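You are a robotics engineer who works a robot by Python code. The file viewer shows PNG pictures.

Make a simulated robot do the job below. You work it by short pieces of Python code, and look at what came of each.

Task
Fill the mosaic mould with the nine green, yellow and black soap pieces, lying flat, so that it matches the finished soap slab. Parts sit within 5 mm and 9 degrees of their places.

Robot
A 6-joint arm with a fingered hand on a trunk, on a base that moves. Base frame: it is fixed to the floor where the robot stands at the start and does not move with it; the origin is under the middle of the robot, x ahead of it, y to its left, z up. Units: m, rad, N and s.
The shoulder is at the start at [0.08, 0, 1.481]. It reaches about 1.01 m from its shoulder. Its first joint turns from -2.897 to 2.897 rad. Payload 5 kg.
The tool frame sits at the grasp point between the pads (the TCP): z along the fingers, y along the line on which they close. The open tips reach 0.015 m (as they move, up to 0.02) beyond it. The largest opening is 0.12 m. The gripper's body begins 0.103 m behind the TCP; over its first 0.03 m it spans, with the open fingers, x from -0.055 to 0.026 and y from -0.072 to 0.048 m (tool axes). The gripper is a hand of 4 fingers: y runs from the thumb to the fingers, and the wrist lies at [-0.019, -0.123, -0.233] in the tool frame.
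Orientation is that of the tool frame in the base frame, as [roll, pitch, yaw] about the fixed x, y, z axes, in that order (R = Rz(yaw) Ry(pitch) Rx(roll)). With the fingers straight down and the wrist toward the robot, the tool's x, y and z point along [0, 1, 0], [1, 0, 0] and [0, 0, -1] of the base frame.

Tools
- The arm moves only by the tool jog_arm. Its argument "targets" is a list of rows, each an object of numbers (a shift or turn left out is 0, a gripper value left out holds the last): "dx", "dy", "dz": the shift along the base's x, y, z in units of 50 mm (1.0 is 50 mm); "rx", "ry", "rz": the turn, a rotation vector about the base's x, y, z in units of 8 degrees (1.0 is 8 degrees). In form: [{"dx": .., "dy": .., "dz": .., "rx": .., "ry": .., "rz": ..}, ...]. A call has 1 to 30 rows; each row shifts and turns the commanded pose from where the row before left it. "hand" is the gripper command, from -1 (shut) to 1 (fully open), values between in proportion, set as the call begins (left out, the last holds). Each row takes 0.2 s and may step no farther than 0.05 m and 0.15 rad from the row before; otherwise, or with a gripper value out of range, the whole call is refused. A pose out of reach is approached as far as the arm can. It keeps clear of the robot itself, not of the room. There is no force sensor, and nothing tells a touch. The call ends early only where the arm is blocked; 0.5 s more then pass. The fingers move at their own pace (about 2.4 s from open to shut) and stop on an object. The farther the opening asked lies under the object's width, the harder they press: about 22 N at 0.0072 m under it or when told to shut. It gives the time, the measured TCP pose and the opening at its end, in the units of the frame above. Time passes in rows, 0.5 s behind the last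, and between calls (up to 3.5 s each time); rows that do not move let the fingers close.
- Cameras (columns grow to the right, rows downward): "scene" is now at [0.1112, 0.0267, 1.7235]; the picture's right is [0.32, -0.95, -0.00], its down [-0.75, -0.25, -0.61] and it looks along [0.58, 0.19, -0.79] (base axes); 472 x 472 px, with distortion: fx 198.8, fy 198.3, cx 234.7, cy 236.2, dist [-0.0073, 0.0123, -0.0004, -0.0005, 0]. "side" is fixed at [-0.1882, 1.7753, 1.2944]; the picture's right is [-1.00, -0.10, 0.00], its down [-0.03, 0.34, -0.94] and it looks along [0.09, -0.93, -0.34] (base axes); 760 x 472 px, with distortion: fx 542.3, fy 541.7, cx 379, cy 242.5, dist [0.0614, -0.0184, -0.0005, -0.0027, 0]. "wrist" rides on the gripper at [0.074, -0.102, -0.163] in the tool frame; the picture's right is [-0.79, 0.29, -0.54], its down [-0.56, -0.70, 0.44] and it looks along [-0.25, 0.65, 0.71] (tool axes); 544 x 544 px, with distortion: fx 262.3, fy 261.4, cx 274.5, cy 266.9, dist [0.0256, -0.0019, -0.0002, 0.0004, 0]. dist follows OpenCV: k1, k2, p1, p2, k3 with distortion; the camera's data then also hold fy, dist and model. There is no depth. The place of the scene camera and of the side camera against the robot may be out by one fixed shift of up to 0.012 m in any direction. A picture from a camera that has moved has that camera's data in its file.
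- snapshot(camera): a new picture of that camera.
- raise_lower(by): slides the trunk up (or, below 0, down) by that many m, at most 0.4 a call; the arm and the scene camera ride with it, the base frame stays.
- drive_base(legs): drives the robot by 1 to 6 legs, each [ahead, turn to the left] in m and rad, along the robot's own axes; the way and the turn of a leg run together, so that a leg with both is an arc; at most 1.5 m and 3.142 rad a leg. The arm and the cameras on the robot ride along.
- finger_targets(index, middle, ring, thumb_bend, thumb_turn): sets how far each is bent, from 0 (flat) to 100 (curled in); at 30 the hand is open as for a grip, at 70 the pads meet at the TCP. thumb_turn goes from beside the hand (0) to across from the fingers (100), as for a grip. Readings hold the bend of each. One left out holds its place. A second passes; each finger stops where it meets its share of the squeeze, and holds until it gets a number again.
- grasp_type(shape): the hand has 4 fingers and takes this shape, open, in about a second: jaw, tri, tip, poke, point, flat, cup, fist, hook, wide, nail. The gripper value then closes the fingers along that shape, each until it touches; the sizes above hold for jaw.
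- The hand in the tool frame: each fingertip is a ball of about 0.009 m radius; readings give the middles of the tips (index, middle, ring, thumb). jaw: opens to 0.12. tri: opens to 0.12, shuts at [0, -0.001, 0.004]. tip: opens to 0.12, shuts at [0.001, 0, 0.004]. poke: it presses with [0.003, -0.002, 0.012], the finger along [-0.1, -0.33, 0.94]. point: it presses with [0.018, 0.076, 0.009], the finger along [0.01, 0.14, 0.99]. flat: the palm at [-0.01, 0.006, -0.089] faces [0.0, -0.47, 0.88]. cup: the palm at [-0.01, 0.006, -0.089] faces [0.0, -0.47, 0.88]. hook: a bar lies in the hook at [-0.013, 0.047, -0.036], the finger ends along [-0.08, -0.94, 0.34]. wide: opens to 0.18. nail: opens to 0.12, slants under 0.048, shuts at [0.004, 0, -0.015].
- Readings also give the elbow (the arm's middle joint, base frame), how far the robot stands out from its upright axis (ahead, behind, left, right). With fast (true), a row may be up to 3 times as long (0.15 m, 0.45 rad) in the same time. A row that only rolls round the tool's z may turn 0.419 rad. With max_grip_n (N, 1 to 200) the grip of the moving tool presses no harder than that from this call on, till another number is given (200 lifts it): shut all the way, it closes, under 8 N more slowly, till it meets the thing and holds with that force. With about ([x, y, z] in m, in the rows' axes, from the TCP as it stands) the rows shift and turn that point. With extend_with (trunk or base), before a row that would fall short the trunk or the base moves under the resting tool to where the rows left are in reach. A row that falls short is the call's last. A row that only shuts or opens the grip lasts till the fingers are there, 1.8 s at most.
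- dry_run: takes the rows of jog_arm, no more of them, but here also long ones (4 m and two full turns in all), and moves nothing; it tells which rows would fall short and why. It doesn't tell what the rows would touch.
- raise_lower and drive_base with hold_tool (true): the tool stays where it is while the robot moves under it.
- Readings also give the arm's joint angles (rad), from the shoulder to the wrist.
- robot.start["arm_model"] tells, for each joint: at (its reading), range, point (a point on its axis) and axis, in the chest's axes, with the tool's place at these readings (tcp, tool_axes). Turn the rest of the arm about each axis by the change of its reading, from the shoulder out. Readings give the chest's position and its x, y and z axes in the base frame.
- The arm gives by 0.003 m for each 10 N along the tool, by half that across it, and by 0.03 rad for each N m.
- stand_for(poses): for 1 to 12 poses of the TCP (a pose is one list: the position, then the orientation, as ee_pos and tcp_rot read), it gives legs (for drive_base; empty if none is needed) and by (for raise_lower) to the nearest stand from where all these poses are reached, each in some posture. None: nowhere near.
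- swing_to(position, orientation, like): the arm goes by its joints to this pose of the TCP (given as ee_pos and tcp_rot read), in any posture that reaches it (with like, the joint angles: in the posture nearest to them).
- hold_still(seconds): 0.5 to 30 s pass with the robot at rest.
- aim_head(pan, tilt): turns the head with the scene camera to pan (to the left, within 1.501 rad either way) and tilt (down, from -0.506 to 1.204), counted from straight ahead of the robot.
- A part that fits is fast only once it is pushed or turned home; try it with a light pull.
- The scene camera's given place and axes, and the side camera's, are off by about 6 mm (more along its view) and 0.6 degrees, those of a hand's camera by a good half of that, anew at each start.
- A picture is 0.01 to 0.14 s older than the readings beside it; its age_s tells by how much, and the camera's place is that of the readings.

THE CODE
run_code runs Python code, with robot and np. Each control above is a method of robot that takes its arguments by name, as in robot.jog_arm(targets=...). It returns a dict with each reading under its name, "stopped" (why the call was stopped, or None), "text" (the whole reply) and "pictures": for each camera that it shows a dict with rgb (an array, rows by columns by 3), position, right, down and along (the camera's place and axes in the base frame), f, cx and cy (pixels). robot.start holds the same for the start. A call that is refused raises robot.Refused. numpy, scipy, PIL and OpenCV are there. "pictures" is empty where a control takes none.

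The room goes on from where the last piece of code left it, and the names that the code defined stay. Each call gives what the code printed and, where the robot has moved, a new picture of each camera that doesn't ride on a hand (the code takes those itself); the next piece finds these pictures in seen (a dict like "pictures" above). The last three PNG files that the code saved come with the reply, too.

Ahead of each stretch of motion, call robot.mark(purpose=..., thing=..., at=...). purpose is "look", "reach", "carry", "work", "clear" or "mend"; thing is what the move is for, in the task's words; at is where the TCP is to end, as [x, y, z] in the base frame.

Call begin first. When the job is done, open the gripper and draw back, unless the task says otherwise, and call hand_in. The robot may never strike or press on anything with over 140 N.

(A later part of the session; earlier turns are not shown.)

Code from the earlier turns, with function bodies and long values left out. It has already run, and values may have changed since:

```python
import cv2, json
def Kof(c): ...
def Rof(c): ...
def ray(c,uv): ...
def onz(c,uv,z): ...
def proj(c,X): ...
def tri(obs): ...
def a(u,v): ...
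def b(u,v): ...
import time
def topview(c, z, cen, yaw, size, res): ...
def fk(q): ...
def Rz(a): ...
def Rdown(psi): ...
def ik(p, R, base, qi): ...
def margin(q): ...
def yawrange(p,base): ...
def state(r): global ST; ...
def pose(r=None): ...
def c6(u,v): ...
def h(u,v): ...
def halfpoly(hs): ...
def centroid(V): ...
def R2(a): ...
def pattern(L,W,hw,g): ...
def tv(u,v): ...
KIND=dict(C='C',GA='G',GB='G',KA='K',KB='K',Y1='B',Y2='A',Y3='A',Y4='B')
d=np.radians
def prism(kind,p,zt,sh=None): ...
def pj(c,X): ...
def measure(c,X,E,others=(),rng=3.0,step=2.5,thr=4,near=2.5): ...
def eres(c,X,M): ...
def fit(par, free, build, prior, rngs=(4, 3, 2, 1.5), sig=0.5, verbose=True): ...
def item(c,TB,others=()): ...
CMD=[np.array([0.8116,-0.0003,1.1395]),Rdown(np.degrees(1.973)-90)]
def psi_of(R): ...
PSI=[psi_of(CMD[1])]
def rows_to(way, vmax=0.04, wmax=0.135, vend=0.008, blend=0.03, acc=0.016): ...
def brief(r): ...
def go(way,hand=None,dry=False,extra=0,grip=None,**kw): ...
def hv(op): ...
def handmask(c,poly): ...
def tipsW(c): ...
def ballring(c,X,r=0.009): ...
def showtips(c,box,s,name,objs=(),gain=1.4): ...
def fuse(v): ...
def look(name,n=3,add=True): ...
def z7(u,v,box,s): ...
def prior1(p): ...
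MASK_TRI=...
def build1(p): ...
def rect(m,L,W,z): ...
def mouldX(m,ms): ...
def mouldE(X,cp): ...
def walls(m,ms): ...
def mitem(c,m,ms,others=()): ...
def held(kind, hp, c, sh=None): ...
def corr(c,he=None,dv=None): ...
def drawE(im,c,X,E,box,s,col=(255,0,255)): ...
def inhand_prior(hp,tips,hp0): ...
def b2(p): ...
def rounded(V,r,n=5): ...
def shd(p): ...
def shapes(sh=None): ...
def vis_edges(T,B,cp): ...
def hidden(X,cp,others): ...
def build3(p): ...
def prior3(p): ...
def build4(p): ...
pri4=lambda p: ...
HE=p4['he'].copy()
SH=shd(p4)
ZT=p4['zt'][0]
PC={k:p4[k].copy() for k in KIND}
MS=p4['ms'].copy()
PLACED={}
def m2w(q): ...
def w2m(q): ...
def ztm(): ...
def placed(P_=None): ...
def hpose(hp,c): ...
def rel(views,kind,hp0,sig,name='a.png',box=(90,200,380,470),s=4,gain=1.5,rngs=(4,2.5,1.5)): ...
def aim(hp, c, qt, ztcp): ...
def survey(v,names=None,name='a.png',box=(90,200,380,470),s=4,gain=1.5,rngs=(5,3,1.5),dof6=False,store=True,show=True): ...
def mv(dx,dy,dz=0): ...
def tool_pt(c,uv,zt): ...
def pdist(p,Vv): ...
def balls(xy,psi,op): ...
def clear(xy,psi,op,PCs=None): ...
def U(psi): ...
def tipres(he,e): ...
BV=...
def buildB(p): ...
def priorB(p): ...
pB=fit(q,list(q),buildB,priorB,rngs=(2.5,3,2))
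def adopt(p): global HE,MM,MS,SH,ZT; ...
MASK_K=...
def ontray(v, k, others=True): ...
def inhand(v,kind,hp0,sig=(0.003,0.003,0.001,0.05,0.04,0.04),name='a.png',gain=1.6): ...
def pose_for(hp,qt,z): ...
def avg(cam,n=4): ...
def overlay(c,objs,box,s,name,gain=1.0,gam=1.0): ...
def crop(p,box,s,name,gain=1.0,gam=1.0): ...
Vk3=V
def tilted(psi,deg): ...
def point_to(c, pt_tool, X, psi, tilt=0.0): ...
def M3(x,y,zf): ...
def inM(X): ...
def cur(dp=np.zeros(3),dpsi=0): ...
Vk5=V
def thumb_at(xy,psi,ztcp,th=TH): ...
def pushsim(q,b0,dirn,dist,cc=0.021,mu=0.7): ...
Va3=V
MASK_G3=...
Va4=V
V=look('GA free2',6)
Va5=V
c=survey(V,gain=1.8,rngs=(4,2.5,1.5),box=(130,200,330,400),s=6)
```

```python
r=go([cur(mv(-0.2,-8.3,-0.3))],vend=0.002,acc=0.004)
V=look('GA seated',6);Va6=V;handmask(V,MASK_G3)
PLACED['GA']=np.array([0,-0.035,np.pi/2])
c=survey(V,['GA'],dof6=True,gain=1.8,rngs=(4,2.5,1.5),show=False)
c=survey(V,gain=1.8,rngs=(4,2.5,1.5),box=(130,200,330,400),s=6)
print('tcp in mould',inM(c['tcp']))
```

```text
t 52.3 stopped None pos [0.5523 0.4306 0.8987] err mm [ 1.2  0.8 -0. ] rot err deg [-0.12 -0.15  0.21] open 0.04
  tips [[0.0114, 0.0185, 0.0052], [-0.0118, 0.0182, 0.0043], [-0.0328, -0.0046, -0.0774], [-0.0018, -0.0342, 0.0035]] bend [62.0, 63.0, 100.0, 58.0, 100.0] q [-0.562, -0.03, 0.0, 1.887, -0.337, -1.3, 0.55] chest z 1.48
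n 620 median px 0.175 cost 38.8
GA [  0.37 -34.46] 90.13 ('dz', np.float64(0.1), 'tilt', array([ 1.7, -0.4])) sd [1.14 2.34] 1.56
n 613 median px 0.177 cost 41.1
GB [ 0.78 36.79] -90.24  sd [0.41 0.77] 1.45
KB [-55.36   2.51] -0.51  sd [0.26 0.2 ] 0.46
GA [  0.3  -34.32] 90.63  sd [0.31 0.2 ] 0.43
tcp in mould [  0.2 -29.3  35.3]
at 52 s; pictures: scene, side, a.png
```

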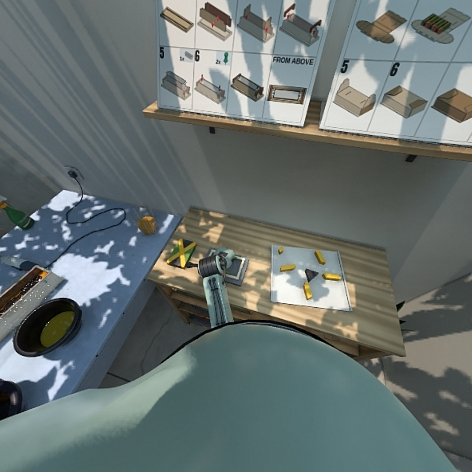

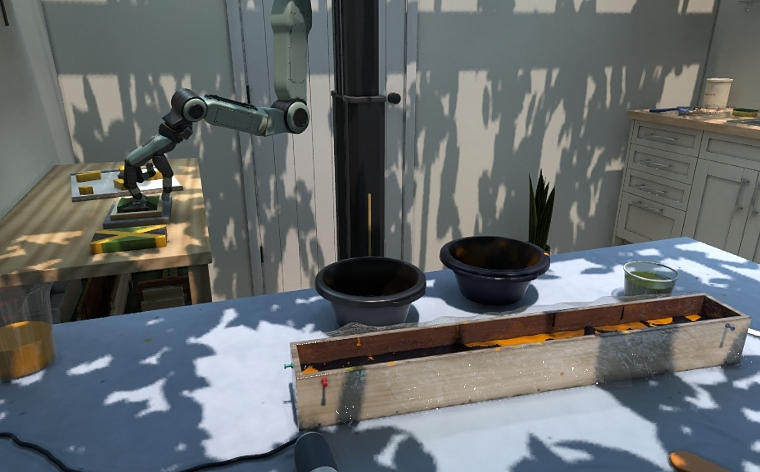

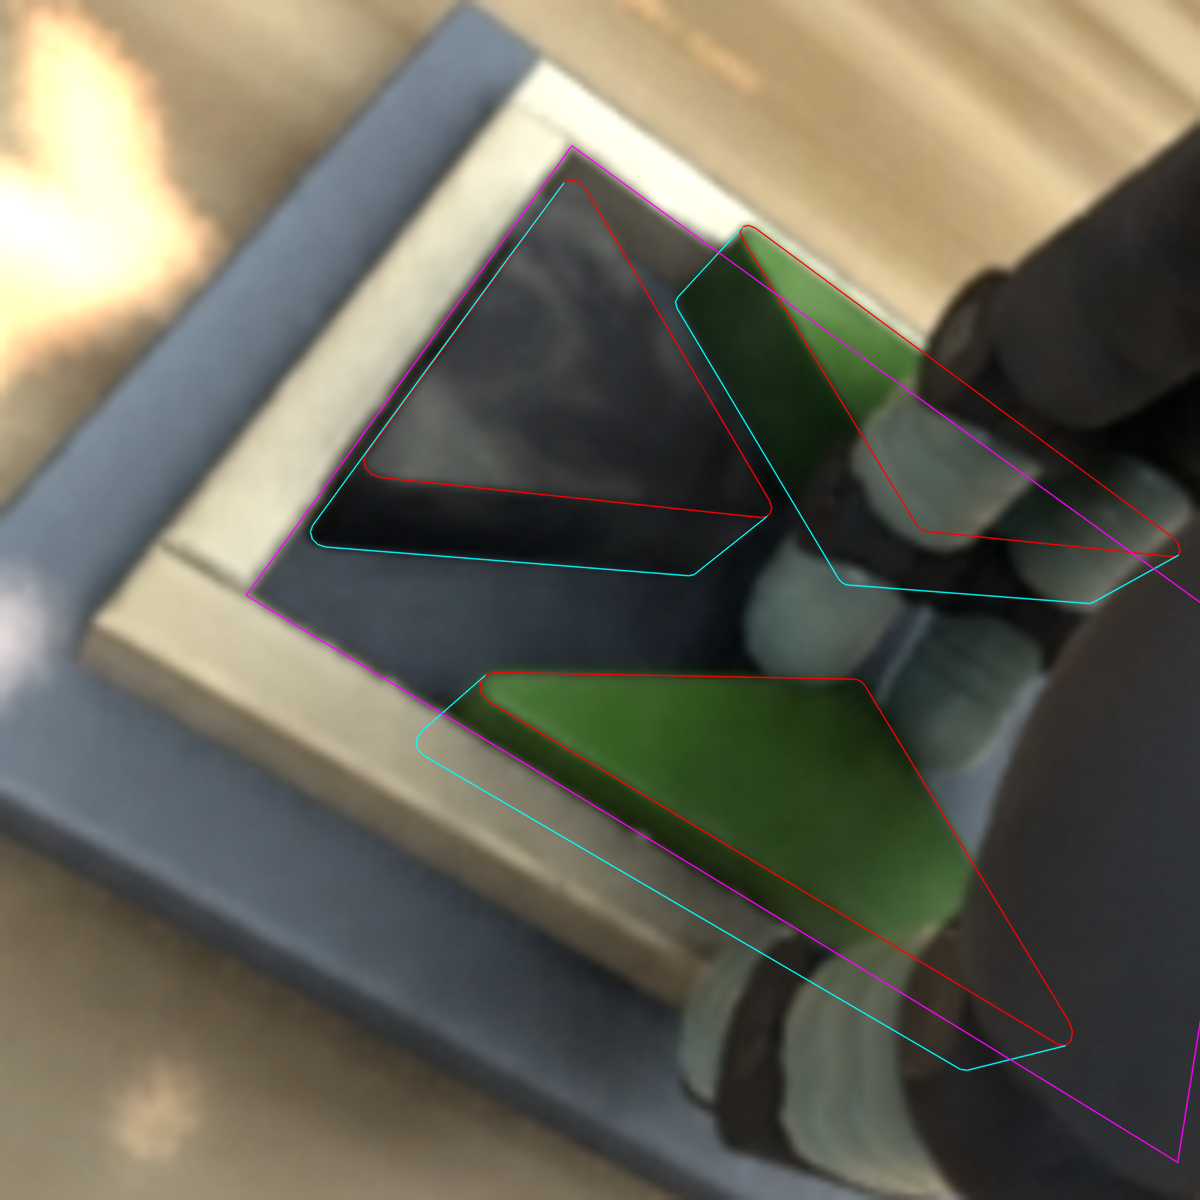

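```python
DZP=0.0
def buildB(p):
    out=[];sh=shd(p);cache={}
    for n,(v,tr,mo,pl) in enumerate(BV):
        c=corr(v,p['he'],p['b%d'%n]);pr={}
        for k,nm in tr.items():
            if nm not in cache:cache[nm]=prism(KIND[k],p[nm],p['zt'][0],sh)
            pr[k]=cache[nm]
        for k,nm in pl.items():
            if nm not in cache:q=p[nm];cache[nm]=prism(KIND[k],np.r_[p['m'][:2]+R2(p['m'][2])@q[:2],p['m'][2]+q[2]],p['ms'][0]-p['ms'][4]+sh['H']+p['dzp'][0],sh)
            pr[k]=cache[nm]
        wl=walls(p['m'],p['ms']) if pl else []
        for k in pr: out.append(item(c,pr[k],[pr[j] for j in pr if j!=k]+wl))
        if mo: out.append(mitem(c,p['m'],p['ms'],list(pr.values())))
    return out
BV+=[(Vk5,{},True,{'GB':'mGB','KB':'mKB1'}),(Vk3,{},True,{'GB':'mGB','KB':'mKB0'}),(Va5,{},True,{'GB':'mGB','KB':'mKB2','GA':'mGA0'}),(Va6,{},True,{'GB':'mGB','KB':'mKB2','GA':'mGA'})]
pB.update(dzp=np.array([0.0005]),mKB0=np.array([-0.0568,-0.0027,0]),mKB1=np.array([-0.0574,0,0.005]),mKB2=PLACED['KB'].copy(),mGA0=np.array([0.0003,-0.0316,d(90.8)]),mGA=PLACED['GA'].copy())
for n,bv in enumerate(BV):
    if 'b%d'%n not in pB:pB['b%d'%n]=bv[0]['dv'].copy()
t0=time.time()
pC=fit(pB,list(pB),buildB,priorB,rngs=(2,1.5))
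print(time.time()-t0)
for k in ['zt','sh','he','e','m','ms','dzp','mGB','mKB0','mKB1','mKB2','mGA0','mGA']+['b%d'%n for n in range(len(BV))]:print(k,(pC[k]*1000).round(2),(fit.sd[k]*1000).round(2))
```

```text
n 7513 median px 0.129 cost 309.4
93.33356237411499
zt [876.03] [1.59]
sh [149.31  91.23  10.88   0.47  22.55   1.96] [0.73 0.56 0.09 0.08 0.12 0.07]
he [-0.87 -1.37 -1.28  3.83 -1.57  2.9 ] [0.88 0.78 1.15 0.84 0.77 0.69]
e [4.02] [1.49]
m [  580.26   442.02 -1168.87] [0.5  0.36 0.86]
ms [877.11 150.65  92.79  11.74  14.64  29.21  28.21] [1.64 0.39 0.25 0.04 0.09 0.09 0.08]
dzp [1.76] [0.46]
mGB [    0.1     35.41 -1572.96] [0.2  0.25 2.93]
mKB0 [-56.83  -4.01  -0.04] [ 0.29  0.35 10.52]
mKB1 [-58.09  -1.1    5.07] [ 0.37  0.52 16.05]
mKB2 [-56.03   1.23  -9.71] [0.23 0.31 5.73]
mGA0 [  -0.26  -32.75 1582.89] [0.32 0.32 7.14]
mGA [  -0.3   -35.48 1580.73] [0.35 0.33 7.44]
b0 [ 0.28 -0.41  0.01 -0.59 -0.48 -1.09] [0.43 0.43 0.45 0.92 1.02 0.94]
b1 [-0.28 -0.24  0.34  0.06  0.43  0.37] [0.35 0.35 0.41 0.99 1.05 0.84]
b2 [-0.34 -0.75 -0.27 -0.37 -0.58  0.45] [0.28 0.31 0.29 1.11 1.11 0.88]
b3 [ 0.1   0.88  0.59  0.51 -0.28  0.33] [0.31 0.32 0.31 0.91 1.03 0.79]
b4 [ 0.18 -0.4  -0.81  0.07  0.74 -0.73] [0.22 0.22 0.2  0.88 0.99 0.66]
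b5 [-0.47  0.41  0.15  0.42 -0.04  0.45] [0.2  0.2  0.21 0.96 1.09 0.66]
b6 [-0.46 -0.02 -0.21 -0.04 -0.24  0.37] [0.21 0.2  0.21 0.89 1.   0.61]
b7 [ 0.07  0.37 -0.08  0.4   0.55 -0.3 ] [0.41 0.41 0.3  1.07 1.   0.83]
b8 [ 0.09 -0.36 -0.54 -0.26  0.36  1.61] [0.26 0.26 0.25 1.05 1.01 0.72]
b9 [ 0.26  0.27 -0.12 -0.01  0.08 -0.83] [0.24 0.25 0.25 1.05 1.   0.7 ]
b10 [ 0.33  0.17  0.67  0.03 -0.08 -0.31] [0.22 0.21 0.23 0.98 1.11 0.74]
b11 [ 0.23  0.07  0.26  0.53 -0.59 -0.35] [0.23 0.21 0.24 0.99 1.11 0.77]
at 52 s; pictures: none, as the robot has not moved
```

```python
_pc=dict(PC);pB=pC;adopt(pB);DZP=pB['dzp'][0]
for k in list(PC):
    if k not in('C','KA','Y1','Y2','Y3','Y4'):del PC[k]
def ztm(): return MS[0]-MS[4]+SH['H']+DZP
ZF=lambda:MS[0]-MS[4]+DZP
def M3(x,y,zf): return np.r_[m2w([x*1e-3,y*1e-3,0])[:2],ZF()+zf*1e-3]
def inM(X): return (np.r_[w2m([X[0],X[1],0])[:2],X[2]-ZF()]*1000).round(1)
PLACED.update(GB=pB['mGB'].copy(),KB=pB['mKB2'].copy(),GA=pB['mGA'].copy())
def channels(P_=None):
    P_=P_ or PLACED;out={}
    poly={k:shapes()[KIND[k]]['V0']@R2(q[2]).T+q[:2] for k,q in P_.items()}
    th=np.arctan2(SH['W'],SH['L'])
    for nm,sx,sy,gk,kk in[('far-left',-1,1,'GB','KB'),('near-left',-1,-1,'GA','KB'),('far-right',1,1,'GB','KA'),('near-right',1,-1,'GA','KA')]:
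        if gk in poly and kk in poly:
            n=np.array([-sx*np.sin(th),sy*np.cos(th)]);a_=(poly[gk]@n).min();b_=(poly[kk]@n).max()
            out[nm]=dict(n=n,ax=np.array([sx*np.cos(th),sy*np.sin(th)]),mid=(a_+b_)/2,play=a_-b_-2*(SH['hw']-SH['g']))
            print(nm,'play mm',round(out[nm]['play']*1000,1),'mid',round(out[nm]['mid']*1000,1))
    return out
channels()
Va6['dv']=pB['b11'].copy();c=corr(Va6,HE,Va6['dv']);print(inM(c['tcp']),ZF(),ztm())
fi=np.array([0.0115,0.0355,0.010])
apex=prism('K',PLACED['KB'],0)[0];ia=apex[:,0].argmax();ax_,ay_=apex[ia,:2]*1000;print(ax_,ay_)
W_=[point_to(c,fi,M3(-11.3,ay_,24.5),PSI[0]),point_to(c,fi,M3(ax_+10.5,ay_,20.6),PSI[0]),point_to(c,fi,M3(ax_+9,ay_,20.6),PSI[0]),point_to(c,fi,M3(ax_+9-3.2,ay_-1.3,20.6),PSI[0])]
for w in W_:print(inM(w[0]+c['tcp']-CMD[0]))
robot.mark(purpose='mend',thing='black soap piece',at=[*map(float,W_[-1][0])])
r=go([cur()],hand=hv(0.058))
r=go(W_,vend=0.002,acc=0.004,blend=0.002)
V=look('KB reseated',6);Va7=V;handmask(V,np.array([(680,400),(575,470),(530,530),(515,590),(530,610),(560,610),(570,635),(590,640),(578,700),(490,725),(470,780),(530,820),(620,830),(690,805),(790,720),(860,880),(1088,1040),(1088,400)])/2)
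PLACED['KB']=np.array([-0.0575,0.0005,0])
c=survey(V,gain=1.8,rngs=(3,2.5,1.5),box=(140,190,340,390),s=6);channels();
```

```text
far-left play mm 1.0 mid 1.2
near-left play mm 2.8 mid 0.1
[ -0.4 -30.2  34.7] 0.8642249383231151 0.8867724076501822
-22.897387566241843 0.9102989089820692
[  0.6 -34.5  34.5]
[ -0.5 -34.5  30.6]
[ -2.  -34.5  30.6]
[ -5.2 -35.8  30.6]
t 54.0 stopped None pos [0.5501 0.4301 0.8976] err mm [-1.   0.3 -1.1] rot err deg [-0.17 -0.04  0.21] open 0.0614
  tips [[0.011, 0.0383, 0.0043], [-0.0111, 0.0391, 0.0052], [-0.0328, -0.0095, -0.0659], [0.0005, -0.0434, 0.004]] bend [50.0, 50.0, 95.0, 49.0, 100.0] q [-0.562, -0.031, 0.0, 1.887, -0.335, -1.3, 0.55] chest z 1.48
t 55.2 stopped None pos [0.544  0.433  0.8932] err mm [-0.1  0.9 -1.4] rot err deg [-0.17 -0.04  0.09] open 0.058
  tips [[0.011, 0.0383, 0.0043], [-0.0113, 0.0382, 0.005], [-0.0324, -0.0087, -0.066], [-0.0001, -0.0391, 0.0041]] bend [51.0, 51.0, 95.0, 50.0, 100.0] q [-0.583, -0.038, 0.0, 1.88, -0.349, -1.293, 0.572] chest z 1.48
n 486 median px 0.132 cost 28.9
GB [ 0.19 35.63] -89.69  sd [0.47 1.47] 2.44
KB [-57.95   0.86] 0.03  sd [0.31 0.23] 0.56
GA [ -0.66 -35.54] 90.41  sd [0.34 0.19] 0.4
far-left play mm 2.5 mid 0.4
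near-left play mm 3.7 mid -0.5
at 55 s; pictures: scene, side, a.png
```

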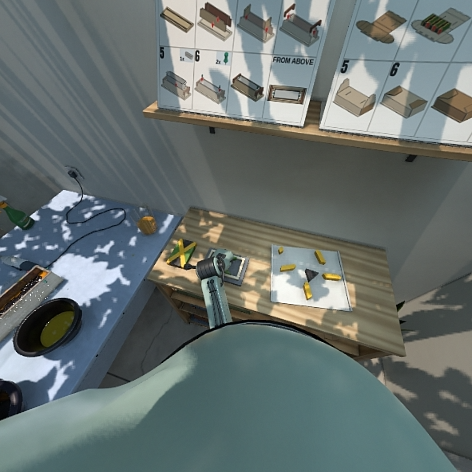

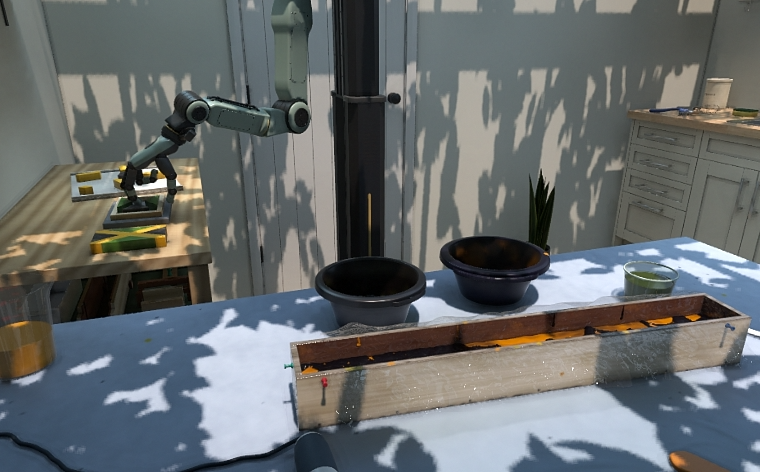

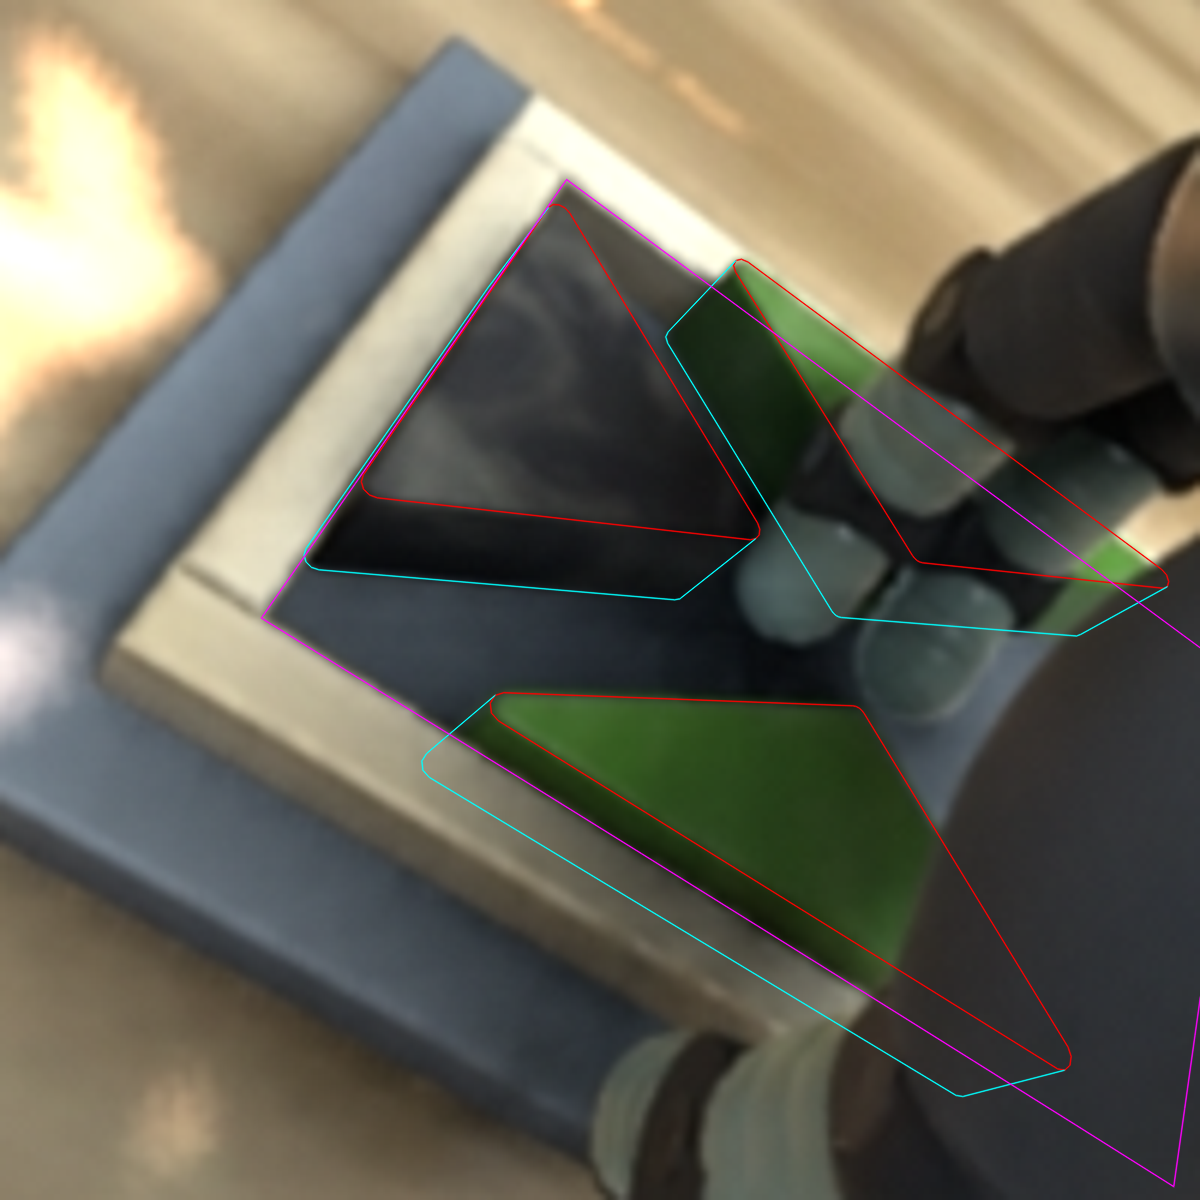

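```python
MASK_O58=np.array([(680,400),(575,470),(530,530),(515,590),(530,610),(560,610),(570,635),(590,640),(578,700),(490,725),(470,780),(530,820),(620,830),(690,805),(790,720),(860,880),(1088,1040),(1088,400)])/2
PLACED['GB']=np.array([0.0001,0.0355,-np.pi/2])
OFF=np.array([-0.0003,0.0004,-0.0004])
ps=np.degrees(PC['KA'][2]);tgt=np.r_[PC['KA'][:2]+U(ps)*0.0055,ZT+0.04]
robot.mark(purpose='reach',thing='black soap piece',at=[*map(float,tgt[:2]),float(ZT+0.007)])
p=CMD[0].copy()
r=go([(p+mv(6,0,0),PSI[0]),(p+mv(6,0,55),PSI[0]),(tgt+[-0.02,0.03,0.025],ps-4),(tgt-OFF,ps)],blend=0.03,acc=0.007)
V=look('KA hover');handmask(V,MASK_O58);Vh=V
q_,hp_,c=ontray(V,'KA')
showtips(c,(0,0,544,544),2,'a.png',[prism(KIND[k],PC[k],ZT) for k in PC],1.0)
```

```text
t 59.2 stopped None pos [0.8045 0.109  0.9168] err mm [-0.5  0.6  0.4] rot err deg [ 0.26 -0.06 -0.26] open 0.058
  tips [[0.011, 0.0383, 0.0043], [-0.0115, 0.0375, 0.0057], [-0.0324, -0.0087, -0.066], [-0.0001, -0.0391, 0.0041]] bend [51.0, 51.0, 95.0, 50.0, 100.0] q [0.546, 0.476, 0.0, 1.244, 0.648, -1.641, -1.414] chest z 1.48
n 377 median px 0.1 cost 13.3
KA [0.8035 0.1035 1.3441] moved mm [-0.   0.1] deg -0.1 hp [-0.5 -4.8 40.6] 0.0 act-cmd [-1.  -0.3  0.2]
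at 59 s; pictures: scene, side, a.png
```

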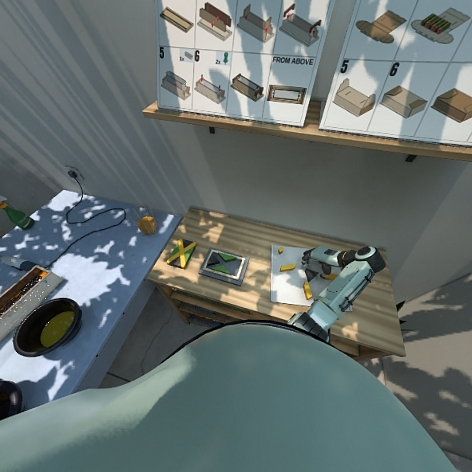

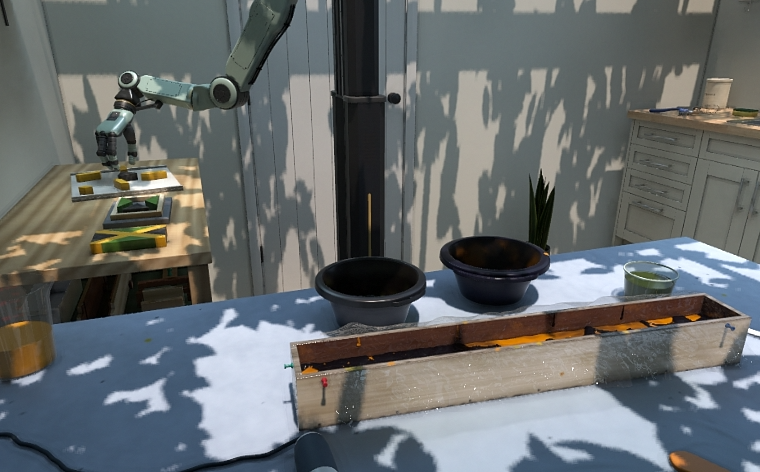

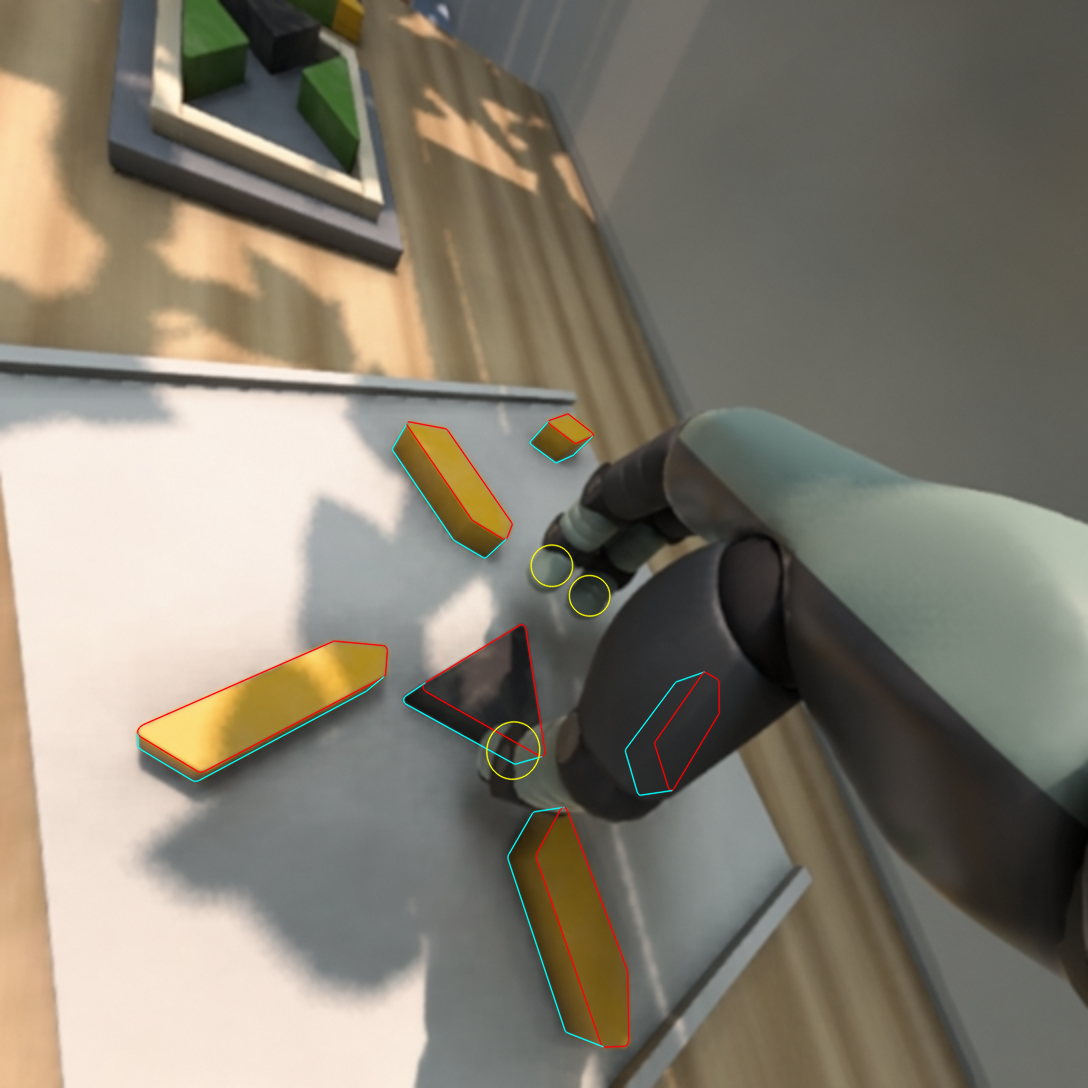

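```python
PC['KA']=q_;OFF=0.5*OFF+0.5*(c['tcp']-CMD[0])
ps=np.degrees(q_[2]);tgt=np.r_[q_[:2]+U(ps)*0.0055,ZT+0.0068]
r=go([(tgt-OFF,ps)],vend=0.006)
r=go([cur()],hand=-1,grip=8)
V=look('KA gripped',add=False);Vg=V;handmask(V,MASK_K)
q_,hp,c=ontray(V,'KA')
showtips(c,(200,250,360,410),6,'b.png',[prism('K',q_,ZT)],1.6)
assert r['opening']>0.02 and abs(hp[0])<0.003
del PC['KA'];xK=0.0579
t_,ps=pose_for(hp,[xK-0.003,0,np.pi],0.925);print(t_,ps)
robot.mark(purpose='carry',thing='black soap piece',at=[*map(float,t_[:2]),0.898])
p=CMD[0].copy()
r=go([(p+[0,0,0.06],PSI[0]),(t_+[0.012,-0.016,0.022],ps-2),(t_-OFF,ps)],blend=0.035,acc=0.012)
V=look('KA over slot',6);Vb1=V;handmask(V,MASK_K)
showtips(corr(V),(90,130,380,420),4,'a.png',list(placed().values())+[held('K',hp,corr(V))],1.6)
```

```text
t 60.1 stopped None pos [0.8054 0.1081 0.8816] err mm [ 0.  -0.7 -1.3] rot err deg [ 0.17  0.08 -0.17] open 0.058
  tips [[0.011, 0.0383, 0.0043], [-0.0115, 0.0375, 0.0057], [-0.0324, -0.0087, -0.066], [-0.0001, -0.0391, 0.0041]] bend [51.0, 51.0, 95.0, 50.0, 100.0] q [0.546, 0.478, 0.0, 1.14, 0.646, -1.559, -1.473] chest z 1.48
t 61.8 stopped None pos [0.8053 0.1081 0.8819] err mm [-0.1 -0.7 -1. ] rot err deg [ 0.14 -0.03 -0.17] open 0.0377
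  tips [[0.0108, 0.0271, 0.0036], [-0.0114, 0.0251, 0.0045], [-0.0323, -0.0084, -0.0715], [0.0002, -0.0292, 0.0023]] bend [57.0, 59.0, 98.0, 57.0, 100.0] q [0.546, 0.478, 0.0, 1.143, 0.646, -1.559, -1.473] chest z 1.48
n 417 median px 0.098 cost 17.0
KA [0.8039 0.1044 1.3325] moved mm [0.4 0.8] deg -0.7 hp [-0.5 -3.7  6.7] -0.6 act-cmd [-1.1 -0.8 -0.2]
[0.5998 0.3947 0.925 ] 113.5865557164447
t 65.1 stopped None pos [0.6006 0.3941 0.9253] err mm [ 0.1 -0.5  0.2] rot err deg [ 0.14  0.06 -0.06] open 0.0348
  tips [[0.0113, 0.0267, 0.005], [-0.0111, 0.0248, 0.0038], [-0.0332, -0.0047, -0.0768], [0.0015, -0.0288, 0.004]] bend [58.0, 60.0, 100.0, 58.0, 100.0] q [-0.079, 0.272, 0.0, 1.585, 0.66, -1.754, -1.34] chest z 1.48
at 65 s; pictures: scene, side, b.png, a.png
```

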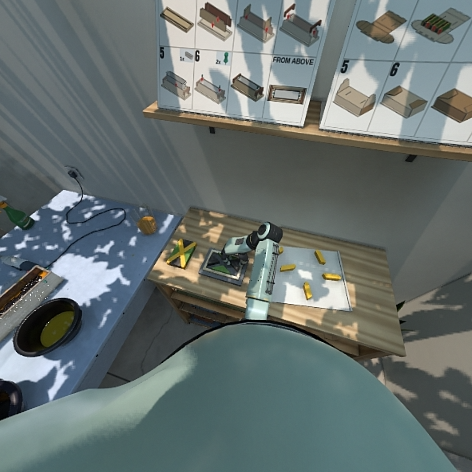

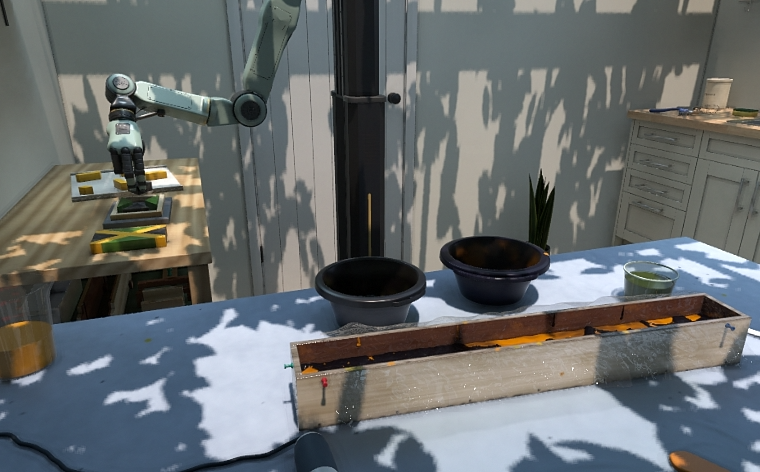

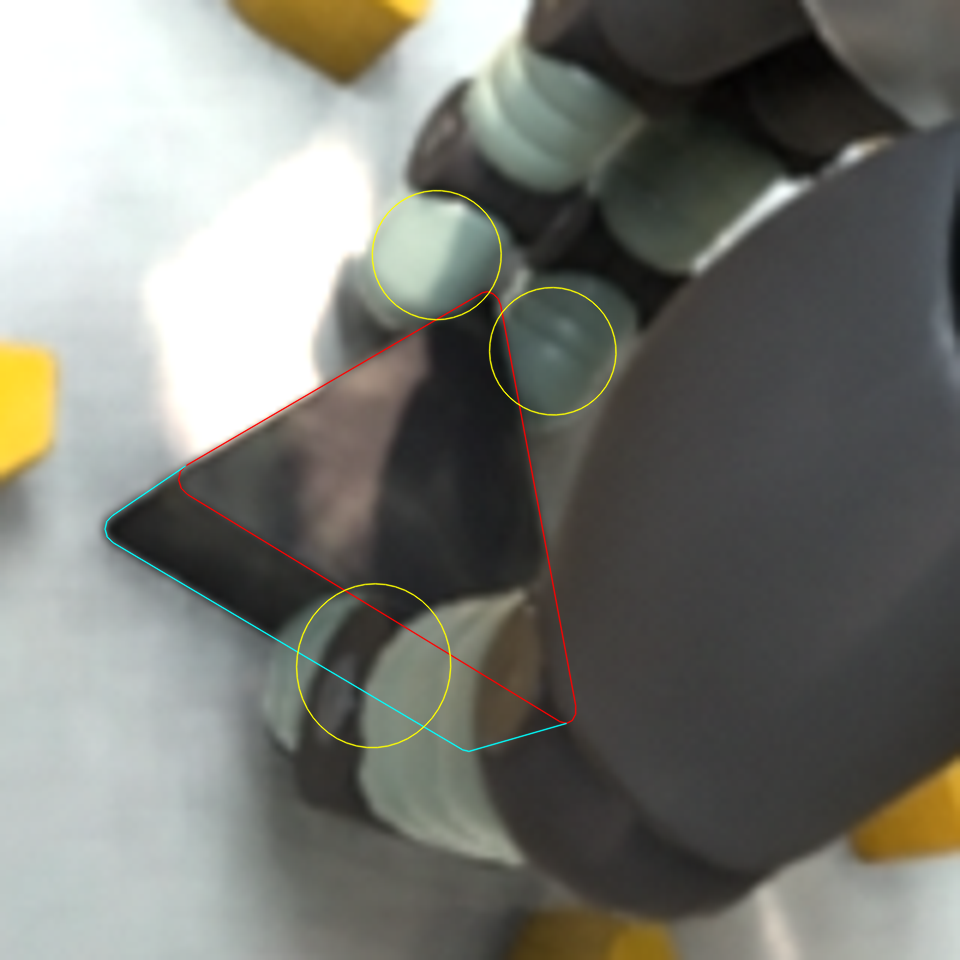

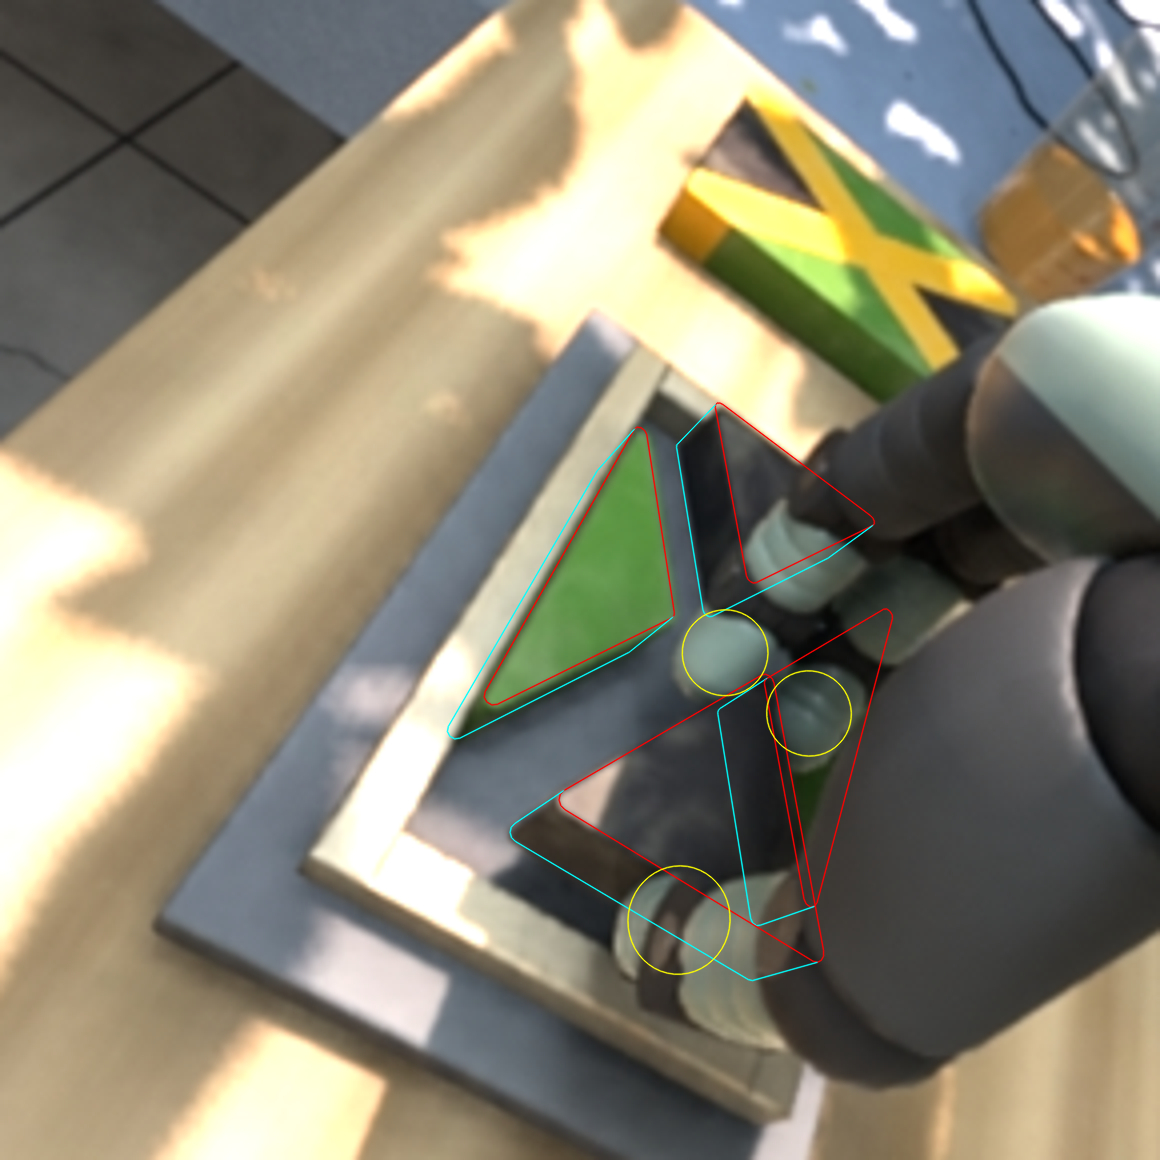

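```python
def withheld(v,kind,hp):
    w=dict(v);c=corr(v,HE,v.get('dv'));T,B=held(kind,hp,c);uv=pj(c,np.r_[T,B]);m_=np.zeros((544,544),np.uint8)
    cv2.fillConvexPoly(m_,cv2.convexHull(uv.round().astype(np.int32)),1);m_=cv2.dilate(m_,np.ones((7,7),np.uint8));w['mask']=v['mask']|(m_>0);return w
T3={k:k for k in('C','KA','Y1','Y2','Y3','Y4')};PL3={'GB':'mGB','KB':'mKB','GA':'mGA'}
BV+=[(Va7,{},True,PL3),(Vh,T3,True,PL3),(withheld(Vb1,'K',hp),{},True,PL3)]
pB['mKB']=PLACED['KB'].copy()
for n,bv in enumerate(BV):
    if 'b%d'%n not in pB:pB['b%d'%n]=bv[0].get('dv',np.zeros(6)).copy()
t0=time.time()
pC=fit(pB,list(pB),buildB,priorB,rngs=(3,1.5))
print(time.time()-t0)
for k in ['zt','sh','he','e','m','ms','dzp','mGB','mKB','mGA']+['b%d'%n for n in range(11,len(BV))]:print(k,(pC[k]*1000).round(2),(fit.sd[k]*1000).round(2))
```

```text
n 9207 median px 0.128 cost 389.5
136.03861212730408
zt [876.1] [1.57]
sh [149.39  91.29  10.89   0.46  22.57   1.97] [0.62 0.48 0.07 0.07 0.11 0.07]
he [-0.86 -1.62 -1.26  4.09 -2.38  2.82] [0.87 0.74 1.12 0.7  0.68 0.62]
e [3.97] [1.48]
m [  580.51   442.43 -1168.36] [0.27 0.26 0.76]
ms [876.76 150.87  92.93  11.76  14.75  29.29  28.26] [1.56 0.15 0.11 0.03 0.06 0.05 0.04]
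dzp [1.77] [0.18]
mGB [    0.15    35.51 -1572.55] [0.14 0.12 2.66]
mKB [-58.01   0.82  -2.31] [0.25 0.18 8.05]
mGA [  -0.38  -35.54 1578.06] [0.21 0.11 3.75]
b11 [ 0.2   0.15  0.13  0.37 -0.41 -0.37] [0.19 0.19 0.22 0.97 1.1  0.74]
b12 [ 0.3  -0.83  0.23 -0.21 -0.14 -0.02] [0.2  0.2  0.23 0.98 1.1  0.8 ]
b13 [-0.27 -0.5   0.05  0.4   1.39  1.17] [0.29 0.3  0.25 0.84 0.98 0.58]
b14 [-0.4  -0.06 -0.05 -0.44 -0.11 -0.34] [0.33 0.33 0.27 1.1  1.09 0.85]
at 65 s; pictures: none, as the robot has not moved
```

```python
pB=pC;adopt(pB);DZP=pB['dzp'][0];PLACED.update(GB=pB['mGB'].copy(),KB=pB['mKB'].copy(),GA=pB['mGA'].copy())
Vb1['dv']=pB['b14'].copy()
hp,q,c=rel([Vb1],'K',hp,np.array([0.002,0.002,0.0008,0.04,0.025,0.025]),gain=1.8,rngs=(3,2,1.5),box=(140,190,340,420),s=5,name='b.png')
xK=MS[1]/2+shapes()['K']['V'][:,0].min();print(xK)
zr=0.8980
w1=aim(hp,c,[xK-0.0028,0,np.pi],zr+0.018);w2=aim(hp,c,[xK-0.0028,0,np.pi],zr);w3=aim(hp,c,[xK+0.0008,0,np.pi],zr)
r=go([w1,w2,w3],vend=0.003,acc=0.008,blend=0.003)
V=look('KA low',6);handmask(V,MASK_K);Vb2=V
hp,q,c=rel([V],'K',hp,np.array([0.002,0.002,0.0006,0.04,0.02,0.015]),gain=1.8,rngs=(3,2,1.5),box=(140,190,340,420),s=5)
```

```text
n 441 median px 0.161 cost 18.7
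hp mm [-0.3 -3.8  6.6] deg [-0.5  0.8 -0.3] sd [0.3 0.5 0.7] [0.8 0.8 1. ] dv [-0.4 -0.1  0.  -0.9 -0.4 -0.6]
in mould frame mm [56.27 -0.13] yaw 179.83 bottom over floor 33.9 34.7 act-cmd [ 0.2 -0.7  0.4]
tips in mould frame [array([ 25.9, -12. ,  49.5]), array([27.6, 10.5, 50.7]), array([81.3, -1.8, 50.4])] (z: ball bottom over floor)
0.0579482663205641
t 66.4 stopped None pos [0.6016 0.3928 0.8973] err mm [ 0.2  0.3 -0.3] rot err deg [0.21 0.03 0.11] open 0.0351
  tips [[0.0113, 0.0267, 0.005], [-0.0111, 0.0248, 0.0038], [-0.0332, -0.0047, -0.0768], [0.0015, -0.0288, 0.004]] bend [58.0, 60.0, 100.0, 58.0, 100.0] q [-0.075, 0.264, 0.0, 1.517, 0.654, -1.7, -1.396] chest z 1.4799
n 393 median px 0.157 cost 19.8
hp mm [-0.  -3.4  6.5] deg [-0.3  0.5 -0.3] sd [0.3 0.4 0.6] [0.8 0.9 0.7] dv [-0.9 -0.7  0.8  0.1  0.4  0.4]
in mould frame mm [57.62 -1.12] yaw -179.5 bottom over floor 7.0 7.4 act-cmd [-0.8 -0.4  0.7]
tips in mould frame [array([ 27.7, -12.9,  22.4]), array([29.2,  9.6, 23.6]), array([83. , -2.3, 23.2])] (z: ball bottom over floor)
at 66 s; pictures: scene, side, b.png, a.png
```

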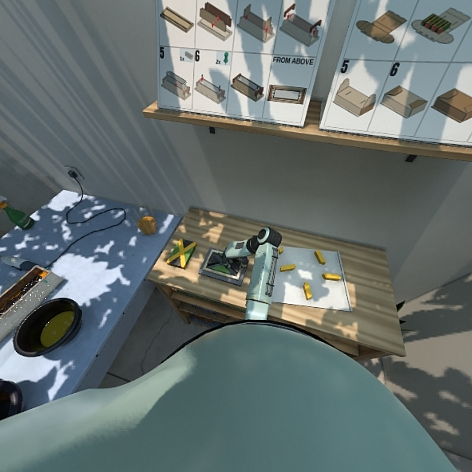

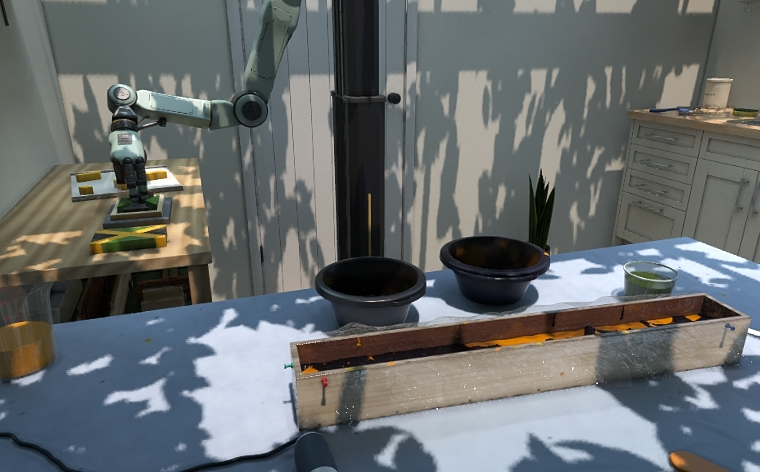

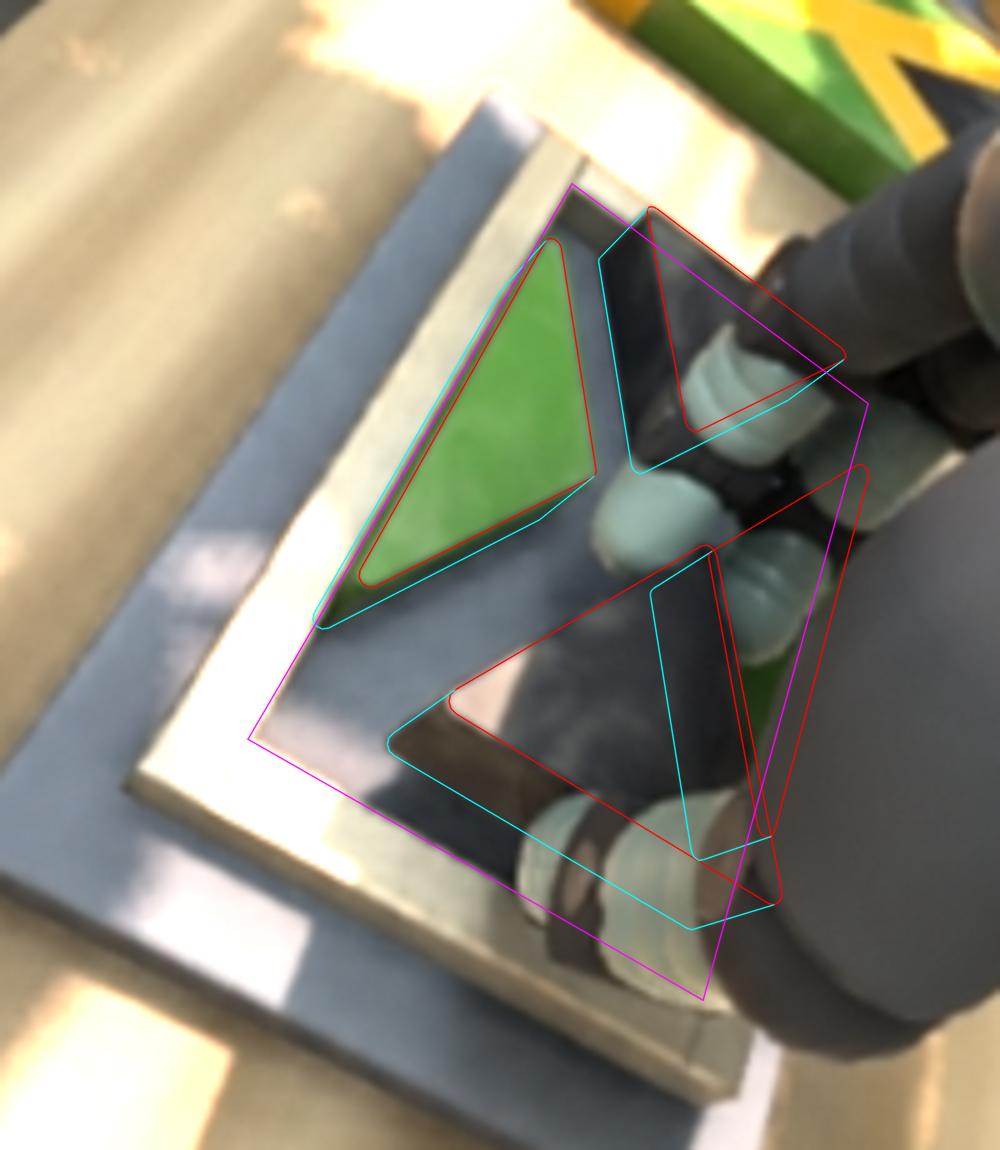

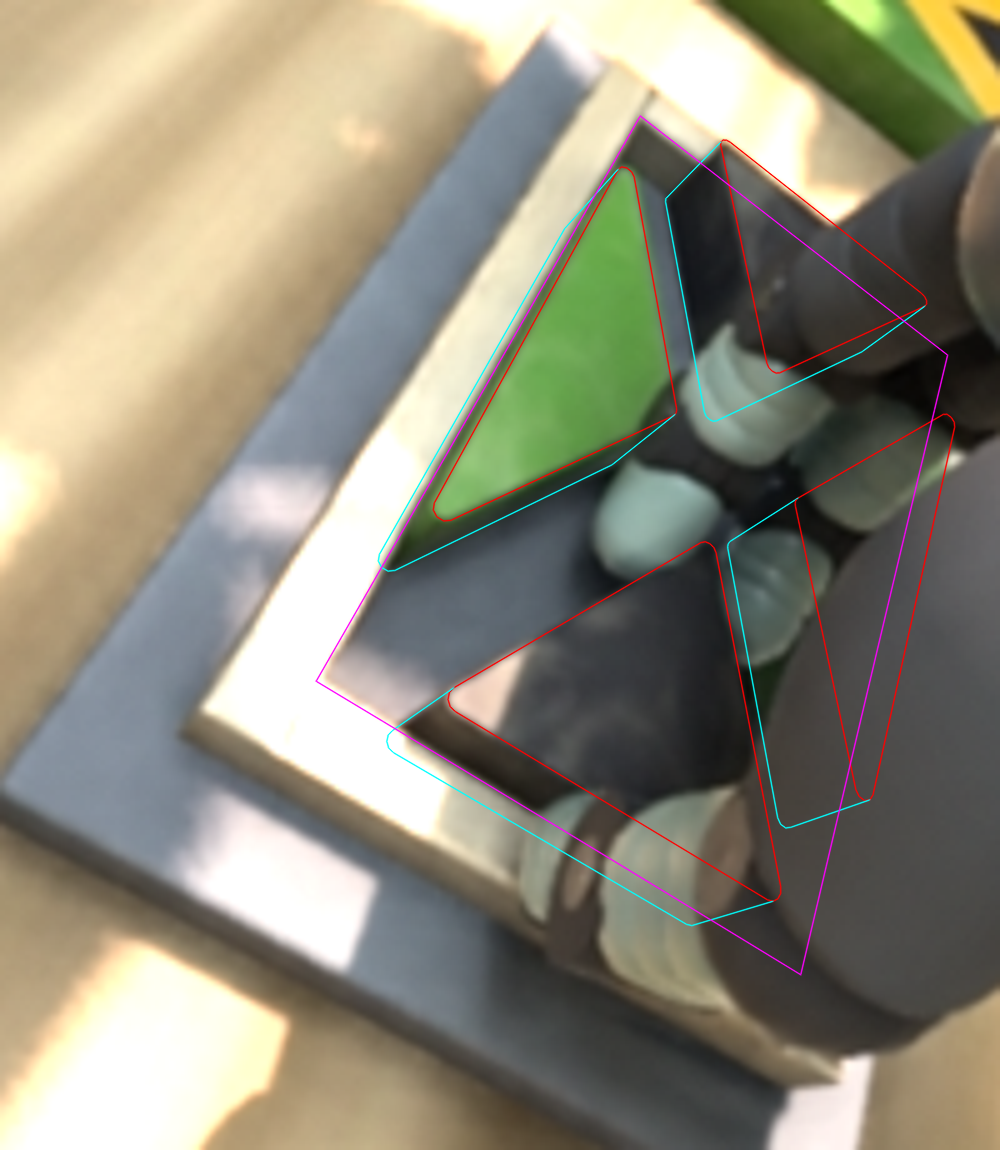

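```python
r=go([cur(mv(0,1.2,-0.3))],vend=0.003)
robot.mark(purpose='clear',thing='black soap piece',at=[*map(float,CMD[0])])
r=go([cur()],hand=hv(0.049))
V=look('KA released',6);Vb3=V;handmask(V,MASK_TRI);V['mask']|=Vb2['mask']
PLACED['KA']=np.array([0.0577,0,np.pi])
c=survey(V,['KA'],dof6=True,gain=1.8,rngs=(4,2.5,1.5),show=False)
c=survey(V,['KA'],gain=1.8,rngs=(4,2.5,1.5),box=(140,190,340,420),s=5);channels();
```

```text
t 67.1 stopped None pos [0.6016 0.3935 0.8982] err mm [-0.9  0.6  0.9] rot err deg [0.21 0.03 0.11] open 0.0351
  tips [[0.0113, 0.0267, 0.005], [-0.0105, 0.0253, 0.0043], [-0.0332, -0.0047, -0.0768], [0.0015, -0.0288, 0.004]] bend [58.0, 59.0, 100.0, 58.0, 100.0] q [-0.075, 0.267, 0.0, 1.511, 0.654, -1.698, -1.398] chest z 1.48
t 68.6 stopped None pos [0.6017 0.3936 0.8981] err mm [-0.8  0.7  0.8] rot err deg [ 0.26 -0.07  0.11] open 0.0485
  tips [[0.0112, 0.0323, 0.0056], [-0.0121, 0.0331, 0.005], [-0.0334, -0.009, -0.0658], [0.0009, -0.035, 0.0043]] bend [53.0, 54.0, 96.0, 54.0, 100.0] q [-0.075, 0.267, 0.0, 1.511, 0.654, -1.698, -1.398] chest z 1.48
n 409 median px 0.147 cost 19.8
KA [56.76 -1.11] 180.48 ('dz', np.float64(2.1), 'tilt', array([-1.8,  0.2])) sd [2.21 1.27] 1.19
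n 409 median px 0.145 cost 19.7
KA [55.8  -0.27] 179.38  sd [0.29 0.28] 0.86
far-left play mm 2.6 mid 0.5
near-left play mm 3.7 mid -0.4
far-right play mm 1.9 mid 0.6
near-right play mm 1.5 mid 0.9
at 69 s; pictures: scene, side, a.png
```

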